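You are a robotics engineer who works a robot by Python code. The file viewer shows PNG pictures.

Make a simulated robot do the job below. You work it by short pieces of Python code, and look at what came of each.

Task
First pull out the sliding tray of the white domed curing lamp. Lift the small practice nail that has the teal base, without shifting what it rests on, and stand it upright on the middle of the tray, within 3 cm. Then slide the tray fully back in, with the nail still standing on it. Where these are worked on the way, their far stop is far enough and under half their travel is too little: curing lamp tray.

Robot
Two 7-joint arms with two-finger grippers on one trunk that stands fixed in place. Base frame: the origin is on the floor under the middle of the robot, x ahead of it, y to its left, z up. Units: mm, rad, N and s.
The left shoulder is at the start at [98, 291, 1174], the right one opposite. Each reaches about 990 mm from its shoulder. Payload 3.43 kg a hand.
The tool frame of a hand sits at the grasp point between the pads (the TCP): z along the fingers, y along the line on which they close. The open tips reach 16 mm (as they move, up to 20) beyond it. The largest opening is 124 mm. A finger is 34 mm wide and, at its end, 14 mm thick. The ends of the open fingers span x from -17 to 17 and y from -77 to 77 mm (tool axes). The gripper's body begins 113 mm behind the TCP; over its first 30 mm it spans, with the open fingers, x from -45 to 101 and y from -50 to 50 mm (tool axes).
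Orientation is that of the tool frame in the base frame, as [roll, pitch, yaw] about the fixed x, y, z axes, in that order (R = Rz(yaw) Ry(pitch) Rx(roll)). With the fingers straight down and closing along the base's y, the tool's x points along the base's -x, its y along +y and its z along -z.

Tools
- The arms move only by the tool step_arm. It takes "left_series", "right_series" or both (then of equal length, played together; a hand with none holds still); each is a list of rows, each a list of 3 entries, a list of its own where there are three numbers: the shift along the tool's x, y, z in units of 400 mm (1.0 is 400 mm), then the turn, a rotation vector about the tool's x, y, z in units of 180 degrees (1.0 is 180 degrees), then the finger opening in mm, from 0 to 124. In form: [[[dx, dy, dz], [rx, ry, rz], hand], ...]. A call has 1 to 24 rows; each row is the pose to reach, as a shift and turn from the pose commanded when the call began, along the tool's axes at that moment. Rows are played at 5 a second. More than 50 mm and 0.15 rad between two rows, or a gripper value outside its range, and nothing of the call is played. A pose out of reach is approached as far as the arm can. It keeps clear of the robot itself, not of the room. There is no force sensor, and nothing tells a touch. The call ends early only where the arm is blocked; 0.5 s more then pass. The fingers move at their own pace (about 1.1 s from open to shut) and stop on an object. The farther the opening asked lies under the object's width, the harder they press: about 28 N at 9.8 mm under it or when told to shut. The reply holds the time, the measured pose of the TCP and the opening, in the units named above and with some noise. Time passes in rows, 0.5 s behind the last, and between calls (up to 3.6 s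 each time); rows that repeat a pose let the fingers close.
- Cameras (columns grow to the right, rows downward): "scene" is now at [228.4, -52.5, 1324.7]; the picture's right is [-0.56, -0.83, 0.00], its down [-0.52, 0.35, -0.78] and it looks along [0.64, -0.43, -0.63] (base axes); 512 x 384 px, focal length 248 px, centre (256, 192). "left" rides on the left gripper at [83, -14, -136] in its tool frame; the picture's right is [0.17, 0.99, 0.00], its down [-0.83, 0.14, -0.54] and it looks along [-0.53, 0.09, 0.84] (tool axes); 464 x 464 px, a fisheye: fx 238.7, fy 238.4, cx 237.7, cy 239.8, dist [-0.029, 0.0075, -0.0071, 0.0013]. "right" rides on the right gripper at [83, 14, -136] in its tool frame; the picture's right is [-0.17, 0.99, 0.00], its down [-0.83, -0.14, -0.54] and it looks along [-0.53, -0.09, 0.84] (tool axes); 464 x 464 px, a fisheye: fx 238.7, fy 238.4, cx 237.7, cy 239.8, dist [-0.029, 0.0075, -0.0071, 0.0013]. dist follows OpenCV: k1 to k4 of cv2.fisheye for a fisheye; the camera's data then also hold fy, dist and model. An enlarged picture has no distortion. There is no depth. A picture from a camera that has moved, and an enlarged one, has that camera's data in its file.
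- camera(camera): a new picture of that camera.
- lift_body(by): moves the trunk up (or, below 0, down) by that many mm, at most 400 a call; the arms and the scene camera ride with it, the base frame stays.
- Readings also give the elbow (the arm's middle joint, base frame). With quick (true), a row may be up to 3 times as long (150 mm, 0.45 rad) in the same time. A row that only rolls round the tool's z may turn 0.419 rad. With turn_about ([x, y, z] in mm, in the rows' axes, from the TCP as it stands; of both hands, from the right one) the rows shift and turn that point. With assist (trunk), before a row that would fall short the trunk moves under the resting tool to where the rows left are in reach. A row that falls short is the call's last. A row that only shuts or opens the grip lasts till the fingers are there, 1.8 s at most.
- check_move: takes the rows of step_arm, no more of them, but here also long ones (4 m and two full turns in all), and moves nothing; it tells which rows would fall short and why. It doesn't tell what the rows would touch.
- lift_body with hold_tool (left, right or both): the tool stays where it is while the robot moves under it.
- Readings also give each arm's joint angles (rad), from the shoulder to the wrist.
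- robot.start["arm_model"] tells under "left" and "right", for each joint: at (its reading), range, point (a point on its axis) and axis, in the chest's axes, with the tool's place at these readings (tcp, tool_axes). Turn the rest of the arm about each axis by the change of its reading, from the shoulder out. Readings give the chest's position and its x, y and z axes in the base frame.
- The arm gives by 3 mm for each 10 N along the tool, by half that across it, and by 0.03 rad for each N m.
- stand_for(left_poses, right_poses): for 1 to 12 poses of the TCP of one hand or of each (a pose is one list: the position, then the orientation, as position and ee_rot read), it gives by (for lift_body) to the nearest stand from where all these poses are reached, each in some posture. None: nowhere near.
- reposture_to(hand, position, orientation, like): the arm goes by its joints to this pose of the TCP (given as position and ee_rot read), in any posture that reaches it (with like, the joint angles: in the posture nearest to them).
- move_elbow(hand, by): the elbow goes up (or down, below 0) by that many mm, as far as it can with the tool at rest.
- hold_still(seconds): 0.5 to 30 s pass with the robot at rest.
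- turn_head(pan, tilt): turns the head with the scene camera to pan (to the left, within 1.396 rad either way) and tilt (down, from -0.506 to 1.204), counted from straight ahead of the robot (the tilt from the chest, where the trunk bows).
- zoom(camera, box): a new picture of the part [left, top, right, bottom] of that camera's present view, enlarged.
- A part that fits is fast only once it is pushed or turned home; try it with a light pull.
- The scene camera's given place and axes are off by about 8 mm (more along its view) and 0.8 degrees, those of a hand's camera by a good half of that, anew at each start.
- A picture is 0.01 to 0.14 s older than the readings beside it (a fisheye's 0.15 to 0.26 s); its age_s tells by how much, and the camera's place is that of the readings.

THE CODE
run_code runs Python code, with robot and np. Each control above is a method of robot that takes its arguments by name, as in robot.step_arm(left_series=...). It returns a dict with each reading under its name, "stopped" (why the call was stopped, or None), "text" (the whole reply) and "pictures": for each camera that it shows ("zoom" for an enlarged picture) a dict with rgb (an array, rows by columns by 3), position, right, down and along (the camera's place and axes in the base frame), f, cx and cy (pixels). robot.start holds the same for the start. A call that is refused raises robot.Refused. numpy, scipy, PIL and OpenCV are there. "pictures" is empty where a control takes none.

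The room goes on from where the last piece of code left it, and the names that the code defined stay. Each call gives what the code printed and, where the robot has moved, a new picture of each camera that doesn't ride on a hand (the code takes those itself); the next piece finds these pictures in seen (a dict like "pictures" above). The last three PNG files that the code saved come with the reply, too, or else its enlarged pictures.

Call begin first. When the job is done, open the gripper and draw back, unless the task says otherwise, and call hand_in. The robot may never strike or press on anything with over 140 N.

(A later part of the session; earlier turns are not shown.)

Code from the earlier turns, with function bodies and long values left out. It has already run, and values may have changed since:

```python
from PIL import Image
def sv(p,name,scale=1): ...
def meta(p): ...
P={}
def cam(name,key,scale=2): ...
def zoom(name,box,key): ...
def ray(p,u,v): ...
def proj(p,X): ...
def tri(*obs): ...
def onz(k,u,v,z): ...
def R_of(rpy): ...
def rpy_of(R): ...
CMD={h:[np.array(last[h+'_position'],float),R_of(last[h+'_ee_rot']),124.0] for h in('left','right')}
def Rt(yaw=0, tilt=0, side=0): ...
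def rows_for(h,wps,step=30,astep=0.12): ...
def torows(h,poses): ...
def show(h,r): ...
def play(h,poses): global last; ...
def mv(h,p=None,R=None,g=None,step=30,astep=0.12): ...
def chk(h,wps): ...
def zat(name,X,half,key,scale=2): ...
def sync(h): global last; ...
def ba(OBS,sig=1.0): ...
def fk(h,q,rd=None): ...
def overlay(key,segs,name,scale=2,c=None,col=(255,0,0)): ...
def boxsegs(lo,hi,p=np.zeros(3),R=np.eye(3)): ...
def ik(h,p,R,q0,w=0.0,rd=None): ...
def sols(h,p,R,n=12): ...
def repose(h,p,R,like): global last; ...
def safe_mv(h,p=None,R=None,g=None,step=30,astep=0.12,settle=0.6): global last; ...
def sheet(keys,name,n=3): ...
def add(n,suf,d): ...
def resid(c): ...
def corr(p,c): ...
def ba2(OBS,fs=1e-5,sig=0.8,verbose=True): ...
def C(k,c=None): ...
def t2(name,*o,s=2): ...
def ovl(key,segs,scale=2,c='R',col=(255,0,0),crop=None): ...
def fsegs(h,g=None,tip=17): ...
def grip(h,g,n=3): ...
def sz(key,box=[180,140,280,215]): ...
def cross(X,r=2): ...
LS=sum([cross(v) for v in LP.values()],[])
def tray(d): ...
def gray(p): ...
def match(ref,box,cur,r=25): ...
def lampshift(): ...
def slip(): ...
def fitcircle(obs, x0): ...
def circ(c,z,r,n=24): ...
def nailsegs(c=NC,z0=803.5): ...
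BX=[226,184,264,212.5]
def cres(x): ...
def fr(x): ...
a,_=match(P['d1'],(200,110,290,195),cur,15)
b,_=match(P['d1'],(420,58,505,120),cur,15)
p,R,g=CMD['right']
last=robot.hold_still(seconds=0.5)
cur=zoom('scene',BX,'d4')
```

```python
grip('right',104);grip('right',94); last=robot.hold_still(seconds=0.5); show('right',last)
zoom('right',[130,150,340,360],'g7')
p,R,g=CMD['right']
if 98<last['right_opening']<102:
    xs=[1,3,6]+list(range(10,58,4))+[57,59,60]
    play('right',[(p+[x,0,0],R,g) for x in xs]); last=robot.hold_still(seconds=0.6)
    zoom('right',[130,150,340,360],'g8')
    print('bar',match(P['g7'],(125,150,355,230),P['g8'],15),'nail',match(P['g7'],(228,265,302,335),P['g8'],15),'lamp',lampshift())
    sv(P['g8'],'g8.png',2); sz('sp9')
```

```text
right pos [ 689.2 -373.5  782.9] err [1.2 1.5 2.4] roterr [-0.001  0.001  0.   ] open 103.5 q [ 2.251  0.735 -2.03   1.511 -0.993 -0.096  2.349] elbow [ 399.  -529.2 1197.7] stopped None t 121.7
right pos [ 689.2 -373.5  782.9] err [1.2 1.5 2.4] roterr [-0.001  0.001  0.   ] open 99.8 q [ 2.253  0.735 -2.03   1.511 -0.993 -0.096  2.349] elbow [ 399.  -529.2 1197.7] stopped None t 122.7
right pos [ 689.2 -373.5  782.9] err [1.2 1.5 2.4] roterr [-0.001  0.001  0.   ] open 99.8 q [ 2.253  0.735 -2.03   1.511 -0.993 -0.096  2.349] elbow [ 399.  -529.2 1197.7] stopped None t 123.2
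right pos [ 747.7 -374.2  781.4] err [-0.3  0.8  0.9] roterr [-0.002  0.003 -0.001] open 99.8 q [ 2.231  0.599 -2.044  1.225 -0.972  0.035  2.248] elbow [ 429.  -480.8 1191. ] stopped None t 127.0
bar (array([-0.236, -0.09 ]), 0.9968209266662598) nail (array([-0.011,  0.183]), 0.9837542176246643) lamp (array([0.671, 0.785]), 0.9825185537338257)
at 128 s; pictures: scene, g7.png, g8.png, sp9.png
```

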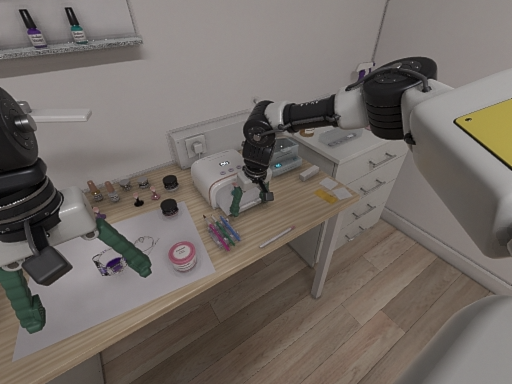

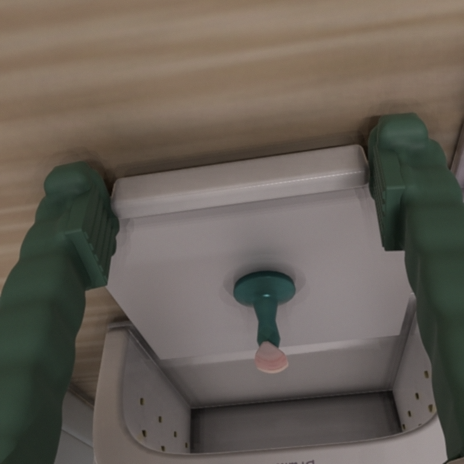

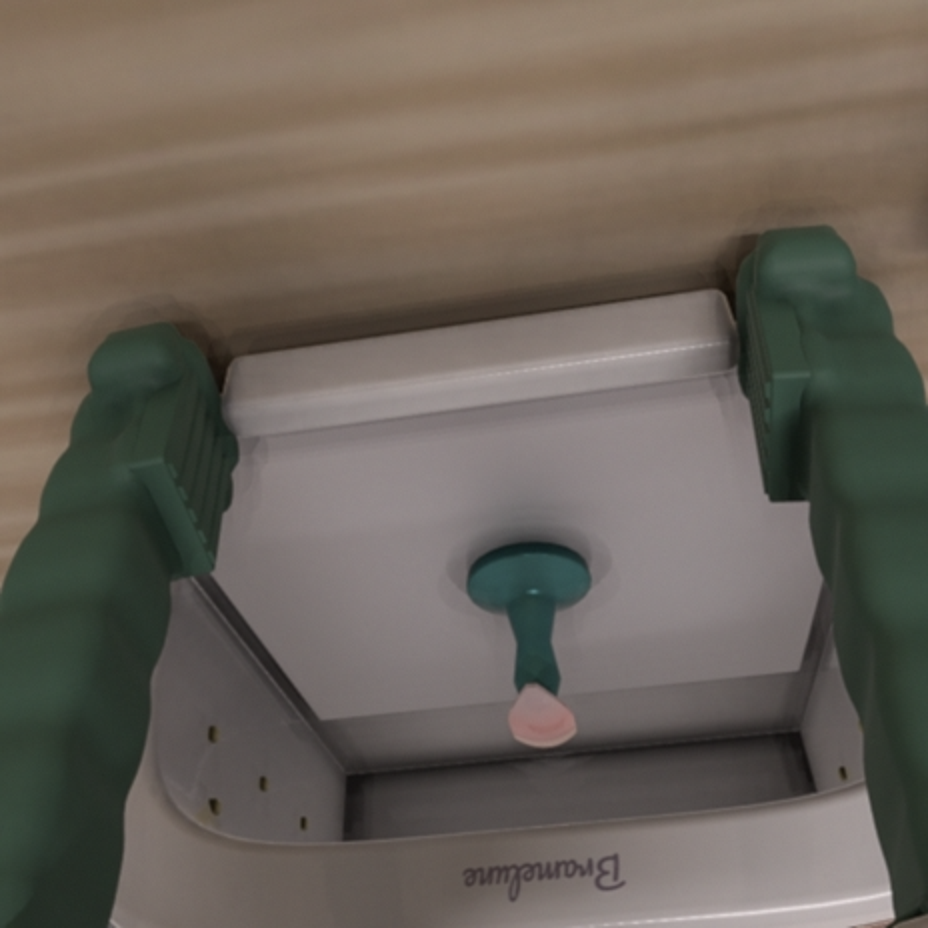

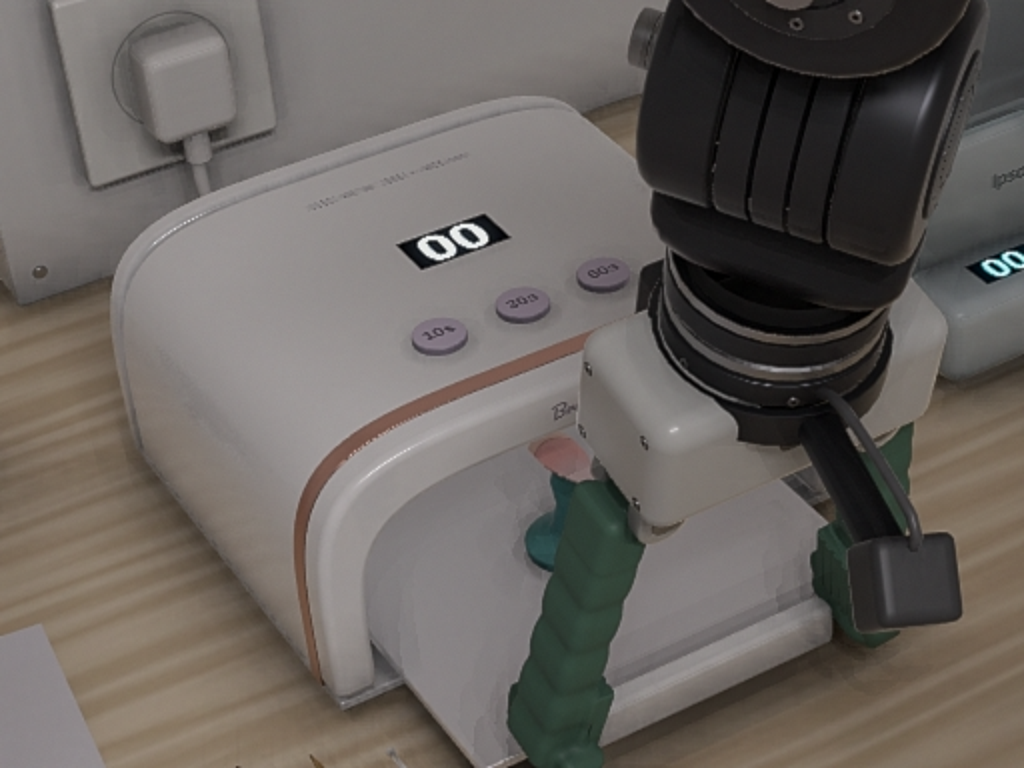

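```python
p,R,g=CMD['right']
xs=[1,3,6]+list(range(10,49,4))+[49,51,52]
play('right',[(p+[x,0,0],R,g) for x in xs]); last=robot.hold_still(seconds=0.6)
l0=lampshift(); print(l0)
for x in (803,805.5,807.5,809.5,811):
    mv('right',[x,-375,780.5],step=1.5); last=robot.hold_still(seconds=0.6)
    zoom('right',[130,150,340,360],'g9'); ls=lampshift(); b=match(P['g7'],(125,150,355,230),P['g9'],15)
    print(' x',x,last['right_position'],'bar',b,'nail',match(P['g7'],(228,265,302,335),P['g9'],15),'lamp',ls)
    if np.linalg.norm(ls[0]-l0[0])>0.55 or abs(b[0][1])>2: break
sv(P['g9'],'g9.png',2); sz('sp10')
```

```text
right pos [ 800.  -373.3  782.2] err [0.  1.7 1.7] roterr [-0.002  0.003 -0.001] open 99.8 q [ 2.183  0.443 -2.056  0.885 -0.972  0.178  2.122] elbow [ 453.  -430.2 1180.8] stopped None t 131.1
(array([0.622, 0.756]), 0.9797384738922119)
right pos [ 803.  -374.8  782.1] err [0.  0.2 1.6] roterr [-0.002  0.002 -0.001] open 99.8 q [ 2.18   0.431 -2.059  0.86  -0.972  0.19   2.115] elbow [ 454.4 -423.9 1173.4] stopped None t 132.2
 x 803 [803.0, -374.8, 782.1] bar (array([ 0.137, -0.046]), 0.9911168217658997) nail (array([0.048, 0.293]), 0.9549449682235718) lamp (array([0.612, 0.762]), 0.9716091156005859)
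right pos [ 803.1 -374.8  782.1] err [-2.4  0.2  1.6] roterr [-0.002  0.003 -0.001] open 99.8 q [ 2.178  0.428 -2.059  0.852 -0.972  0.194  2.112] elbow [ 458.8 -421.7 1172. ] stopped None t 133.4
 x 805.5 [803.1, -374.7, 782.1] bar (array([ 0.228, -0.029]), 0.9905834197998047) nail (array([0.104, 0.554]), 0.9536056518554688) lamp (array([0.252, 0.575]), 0.9349089860916138)
right pos [ 803.3 -374.8  779.7] err [-4.2  0.2 -0.8] roterr [-0.003  0.009 -0.001] open 99.8 q [ 2.176  0.419 -2.063  0.834 -0.976  0.204  2.105] elbow [ 459.  -423.8 1175.6] stopped None t 134.7
 x 807.5 [803.5, -374.7, 779.6] bar (array([-0.187, -0.115]), 0.9887863993644714) nail (array([0.053, 1.024]), 0.955718457698822) lamp (array([0.132, 0.381]), 0.9666312336921692)
at 135 s; pictures: scene, g9.png, sp10.png
```

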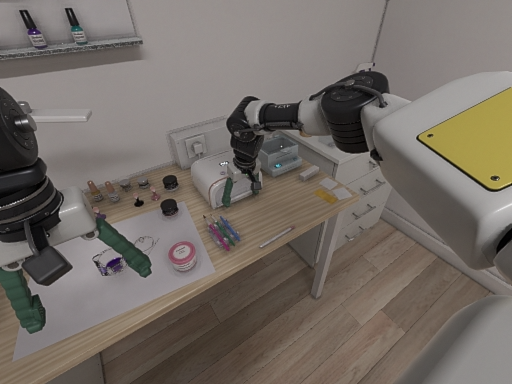

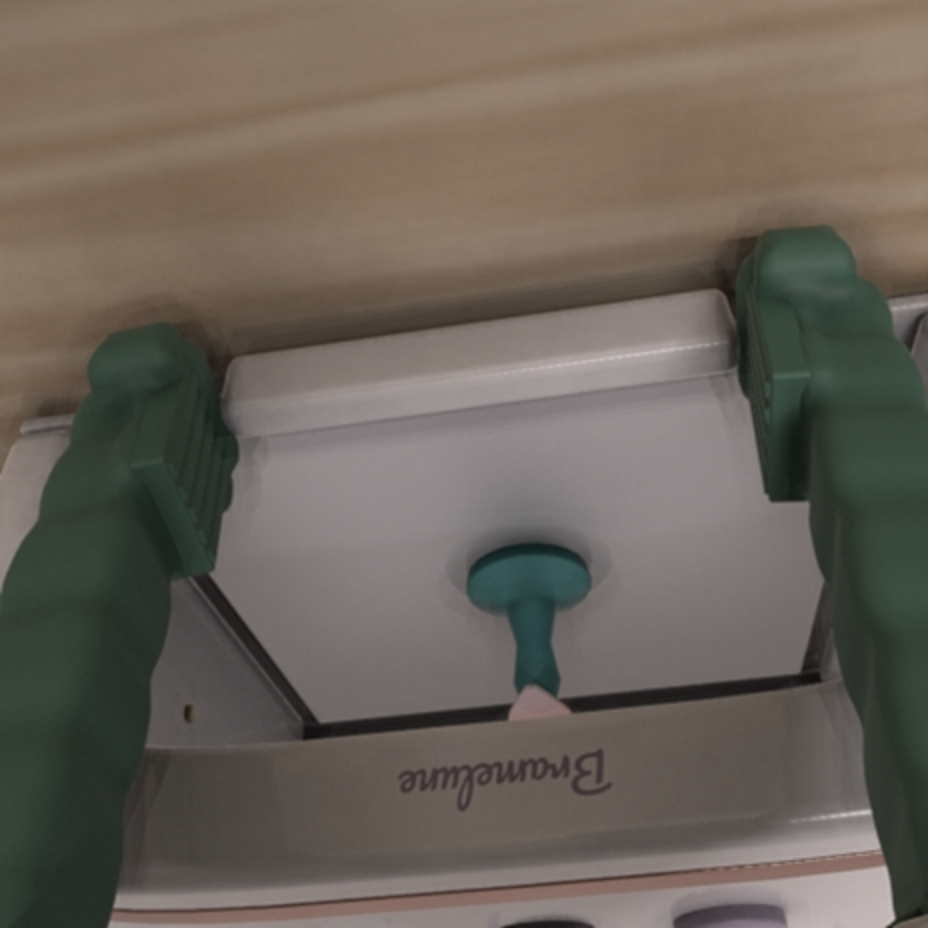

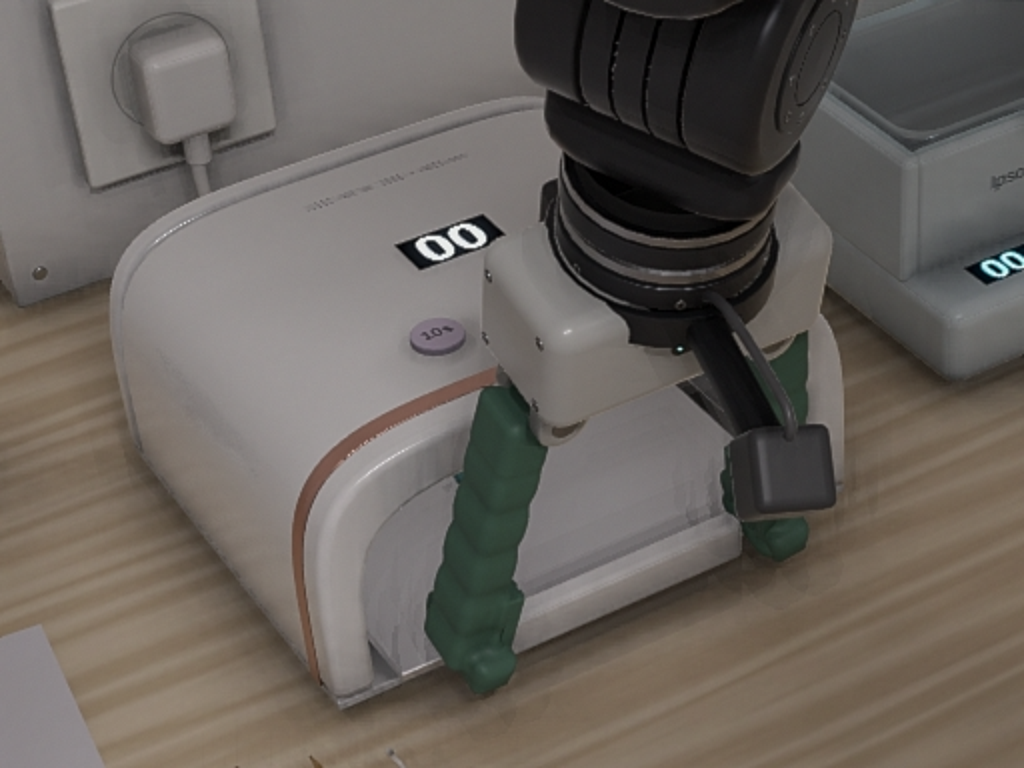

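```python
mv('right',[805.5,-375,780.5],step=1.5)
grip('right',106,3);grip('right',116,3)
mv('right',[775,-375,795],step=8)
safe_mv('right',[740,-380,830],Rt(0,35),g=124,step=15,settle=1.0)
zat('right',[850,-375,805],85,'e1')
Image.fromarray(np.hstack([P['c3L']['rgb'],P['e1']['rgb']]).astype(np.uint8)).resize((1500,750),Image.BICUBIC).save('o2.png')
Image.fromarray(ovl('e1',tray(0)+LS+nailsegs(np.array([901,-375]),761.6)+circ([901.5,-375],761,30),2.5)).save('o1.png')
# tray against the lamp's body, start versus now
ref=P['c3L'];cur=P['e1']
for nm,b in [('bar L end',(295,78,340,130)),('bar R end',(78,112,125,165)),('logo',(182,283,275,320)),('base corner L',(405,65,445,86)),('tray rear R',(85,230,135,275))]:
    print(nm,match(ref,b,cur,15))
```

```text
right pos [ 803.5 -374.7  779.6] err [-2.   0.3 -0.9] roterr [-0.003  0.007 -0.001] open 99.8 q [ 2.176  0.426 -2.058  0.846 -0.976  0.195  2.108] elbow [ 458.2 -425.5 1175.4] stopped None t 135.9
right pos [ 805.1 -374.2  780.8] err [-0.4  0.8  0.3] roterr [-0.003  0.007 -0.001] open 105.8 q [ 2.175  0.421 -2.059  0.836 -0.974  0.199  2.107] elbow [ 461.3 -422.9 1174.1] stopped None t 137.0
right pos [ 805.1 -374.3  781. ] err [-0.4  0.7  0.5] roterr [-0.003  0.007 -0.001] open 116.0 q [ 2.175  0.421 -2.059  0.836 -0.974  0.199  2.107] elbow [ 461.3 -422.9 1174.1] stopped None t 138.2
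right pos [ 775.2 -375.   797.1] err [0.2 0.  2.1] roterr [-0.001  0.004 -0.002] open 116.0 q [ 2.236  0.531 -2.046  1.08  -0.991  0.108  2.194] elbow [ 443.  -457.9 1193.8] stopped None t 139.7
right pos [ 740.  -380.8  830.5] err [ 0.  -0.8  0.5] roterr [-0.     0.001  0.001] open 124.1 q [ 2.278  0.853 -2.026  1.665 -0.75  -0.387  2.293] elbow [ 371.  -559.7 1202. ] stopped None t 141.2
bar L end (array([ 1.239, -0.504]), 0.9912933111190796)
bar R end (array([ 0.349, -0.811]), 0.9968476891517639)
logo (array([ 0.943, -0.102]), 0.9935826063156128)
base corner L (array([-0.345, -0.236]), 0.9831245541572571)
tray rear R (array([-1.041, -1.063]), 0.9986262321472168)
at 142 s; pictures: scene, e1.png, o2.png, o1.png
```

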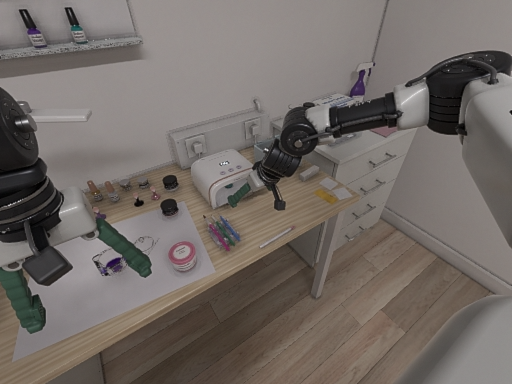

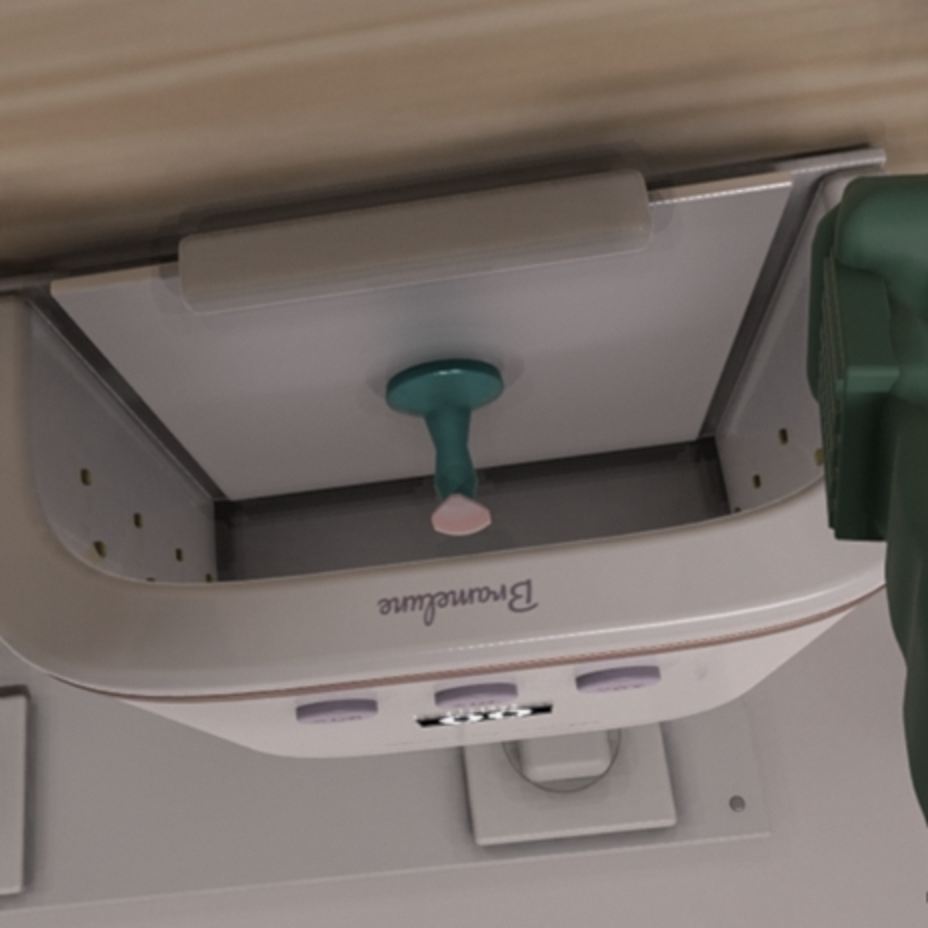

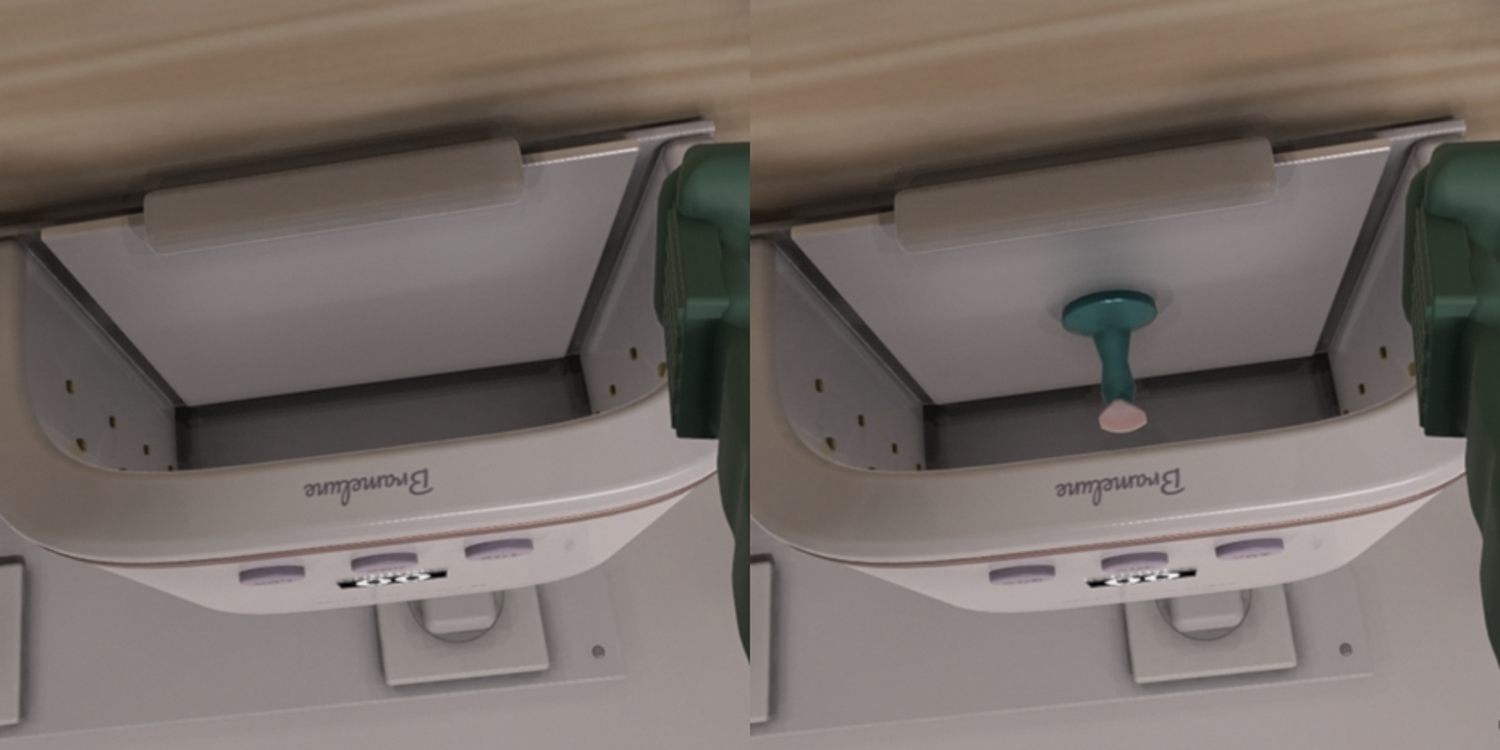

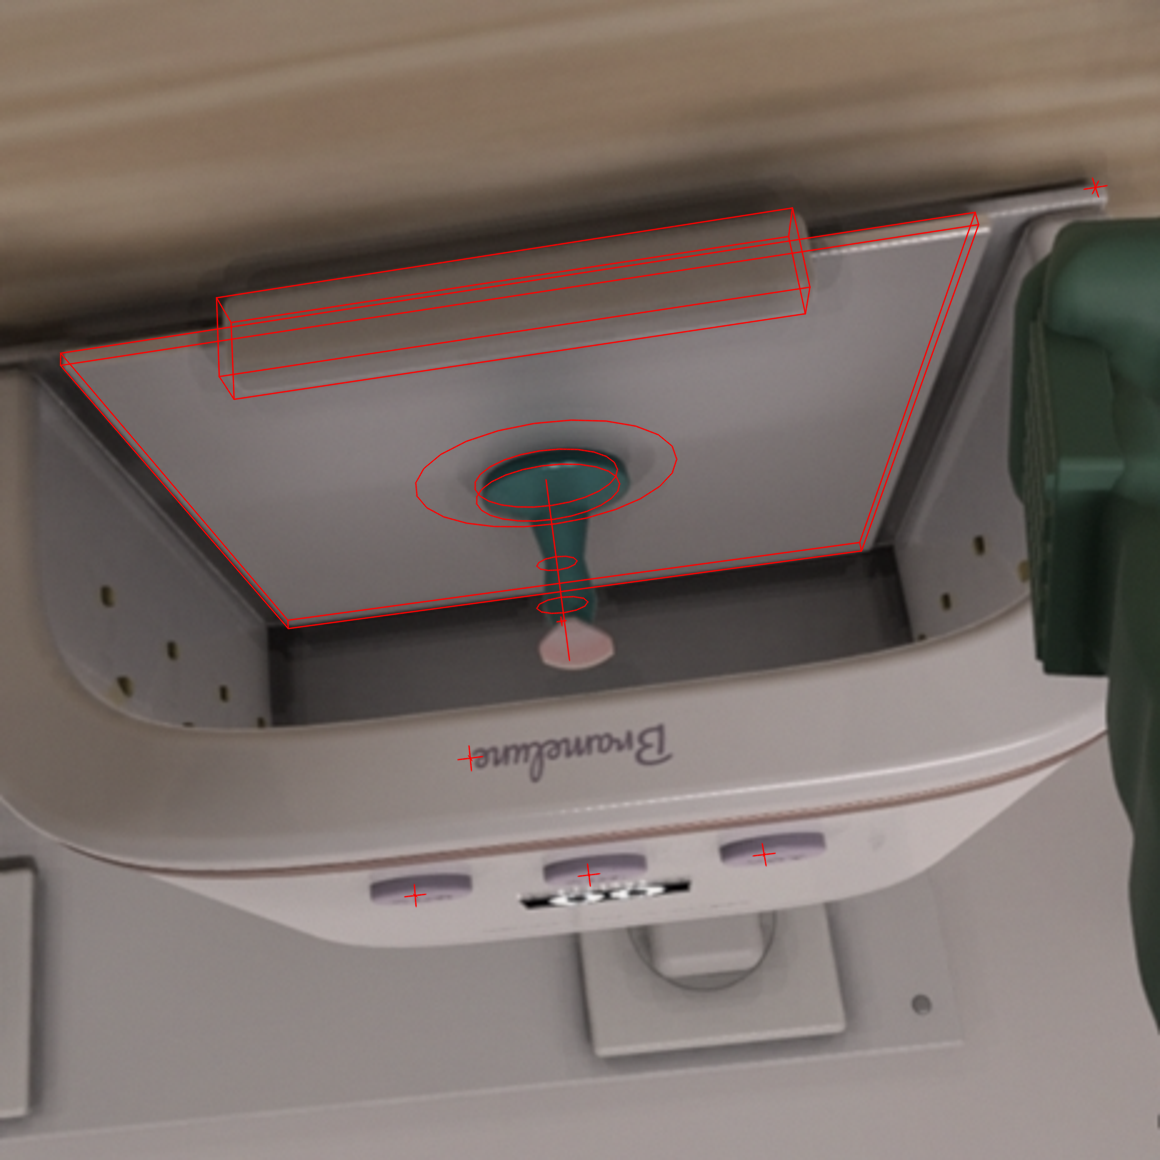

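```python
safe_mv('right',[690,-400,890],Rt(0,30),step=20,settle=0)
safe_mv('right',[590,-470,970],Rt(0,35),step=25,settle=2.0)
a=zoom('scene',[170,125,290,215],'fz1'); b=zoom('scene',[140,215,225,280],'fz2'); c=zoom('scene',[70,155,200,250],'fz3')
Image.fromarray(np.vstack([np.hstack([P[k]['rgb'] for k in ('z1','z2','z3')]),np.hstack([P[k]['rgb'] for k in ('fz1','fz2','fz3')])]).astype(np.uint8)).save('o1.png')
print('jar',match(P['z2'],(200,265,335,325),b,25),'paper corner',match(P['z2'],(415,295,470,345),b,25),'rack',match(P['z2'],(400,20,485,150),b,25))
```

```text
right pos [ 689.5 -400.1  890.5] err [-0.5 -0.1  0.5] roterr [ 0.005 -0.005  0.005] open 124.1 q [ 2.428  0.962 -1.995  1.815 -0.97  -0.288  2.365] elbow [ 331.  -590.7 1239.6] stopped None t 143.6
right pos [ 591.8 -468.2  971.1] err [1.8 1.8 1.1] roterr [-0.001  0.001 -0.005] open 124.1 q [ 2.649  1.34  -1.937  2.155 -1.169 -0.288  2.334] elbow [ 203.6 -657.6 1230. ] stopped None t 145.4
jar (array([ 3.236, 11.2  ]), 0.9256808161735535) paper corner (array([ 0.581, 10.898]), 0.9761049151420593) rack (array([ 0.752, 13.014]), 0.971708357334137)
at 147 s; pictures: scene, fz2.png, fz3.png, o1.png
```

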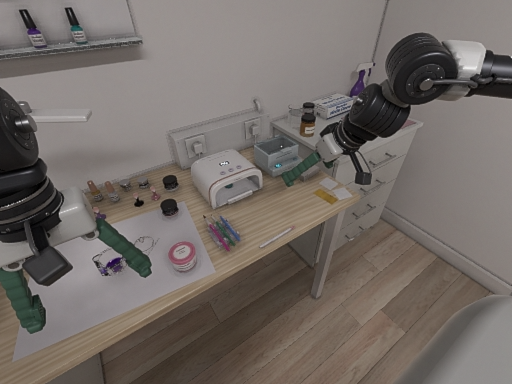

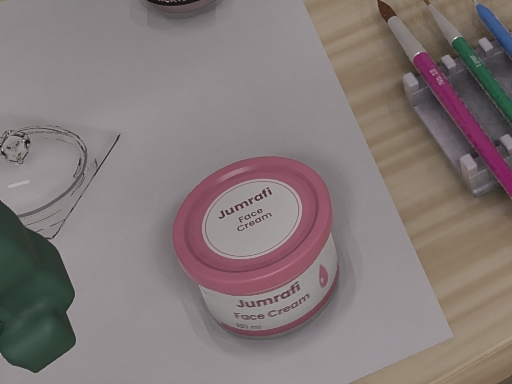

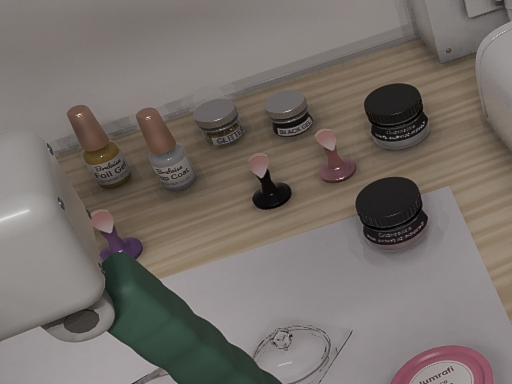

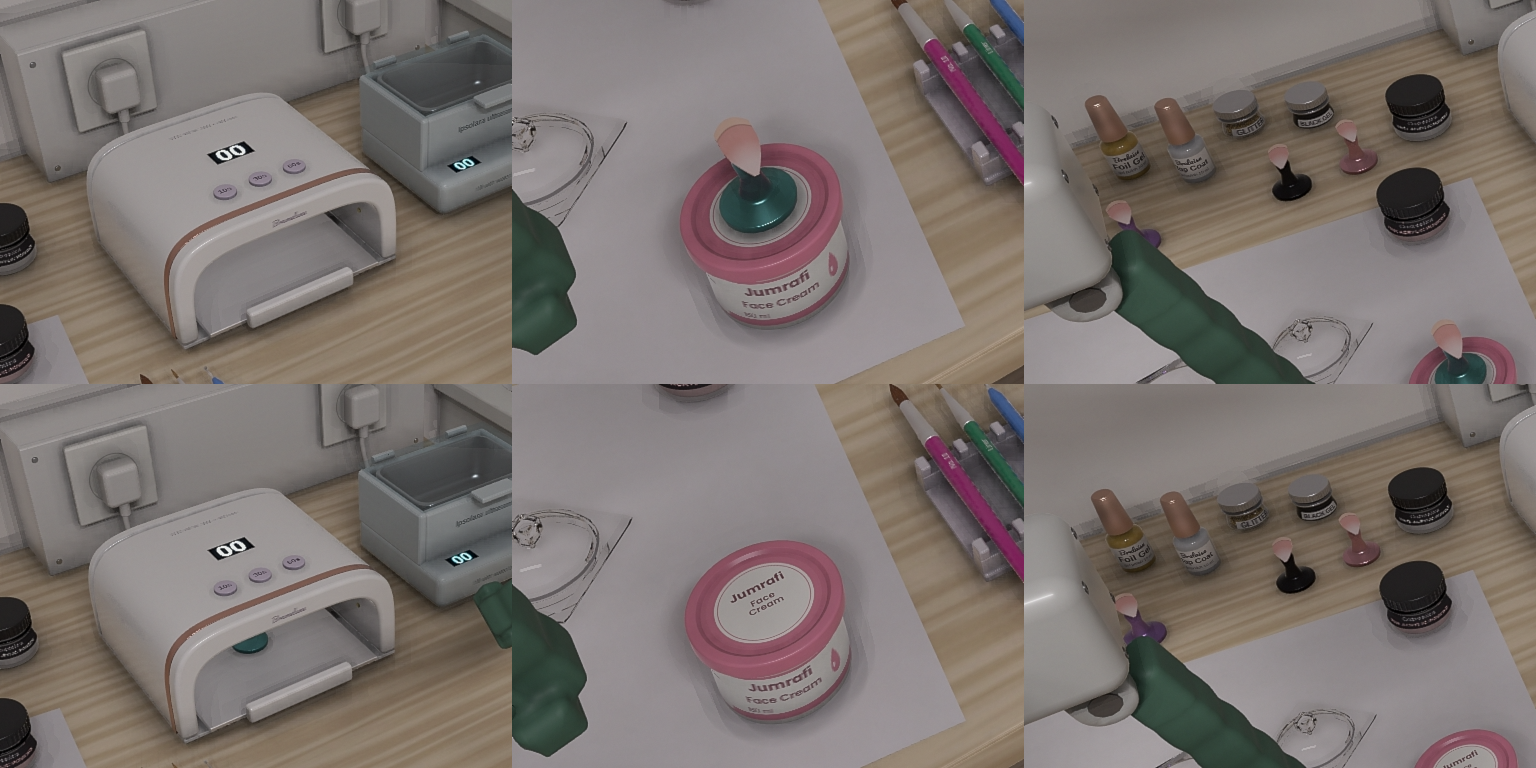

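Request:
hand_in()

```text
Handed in.
```

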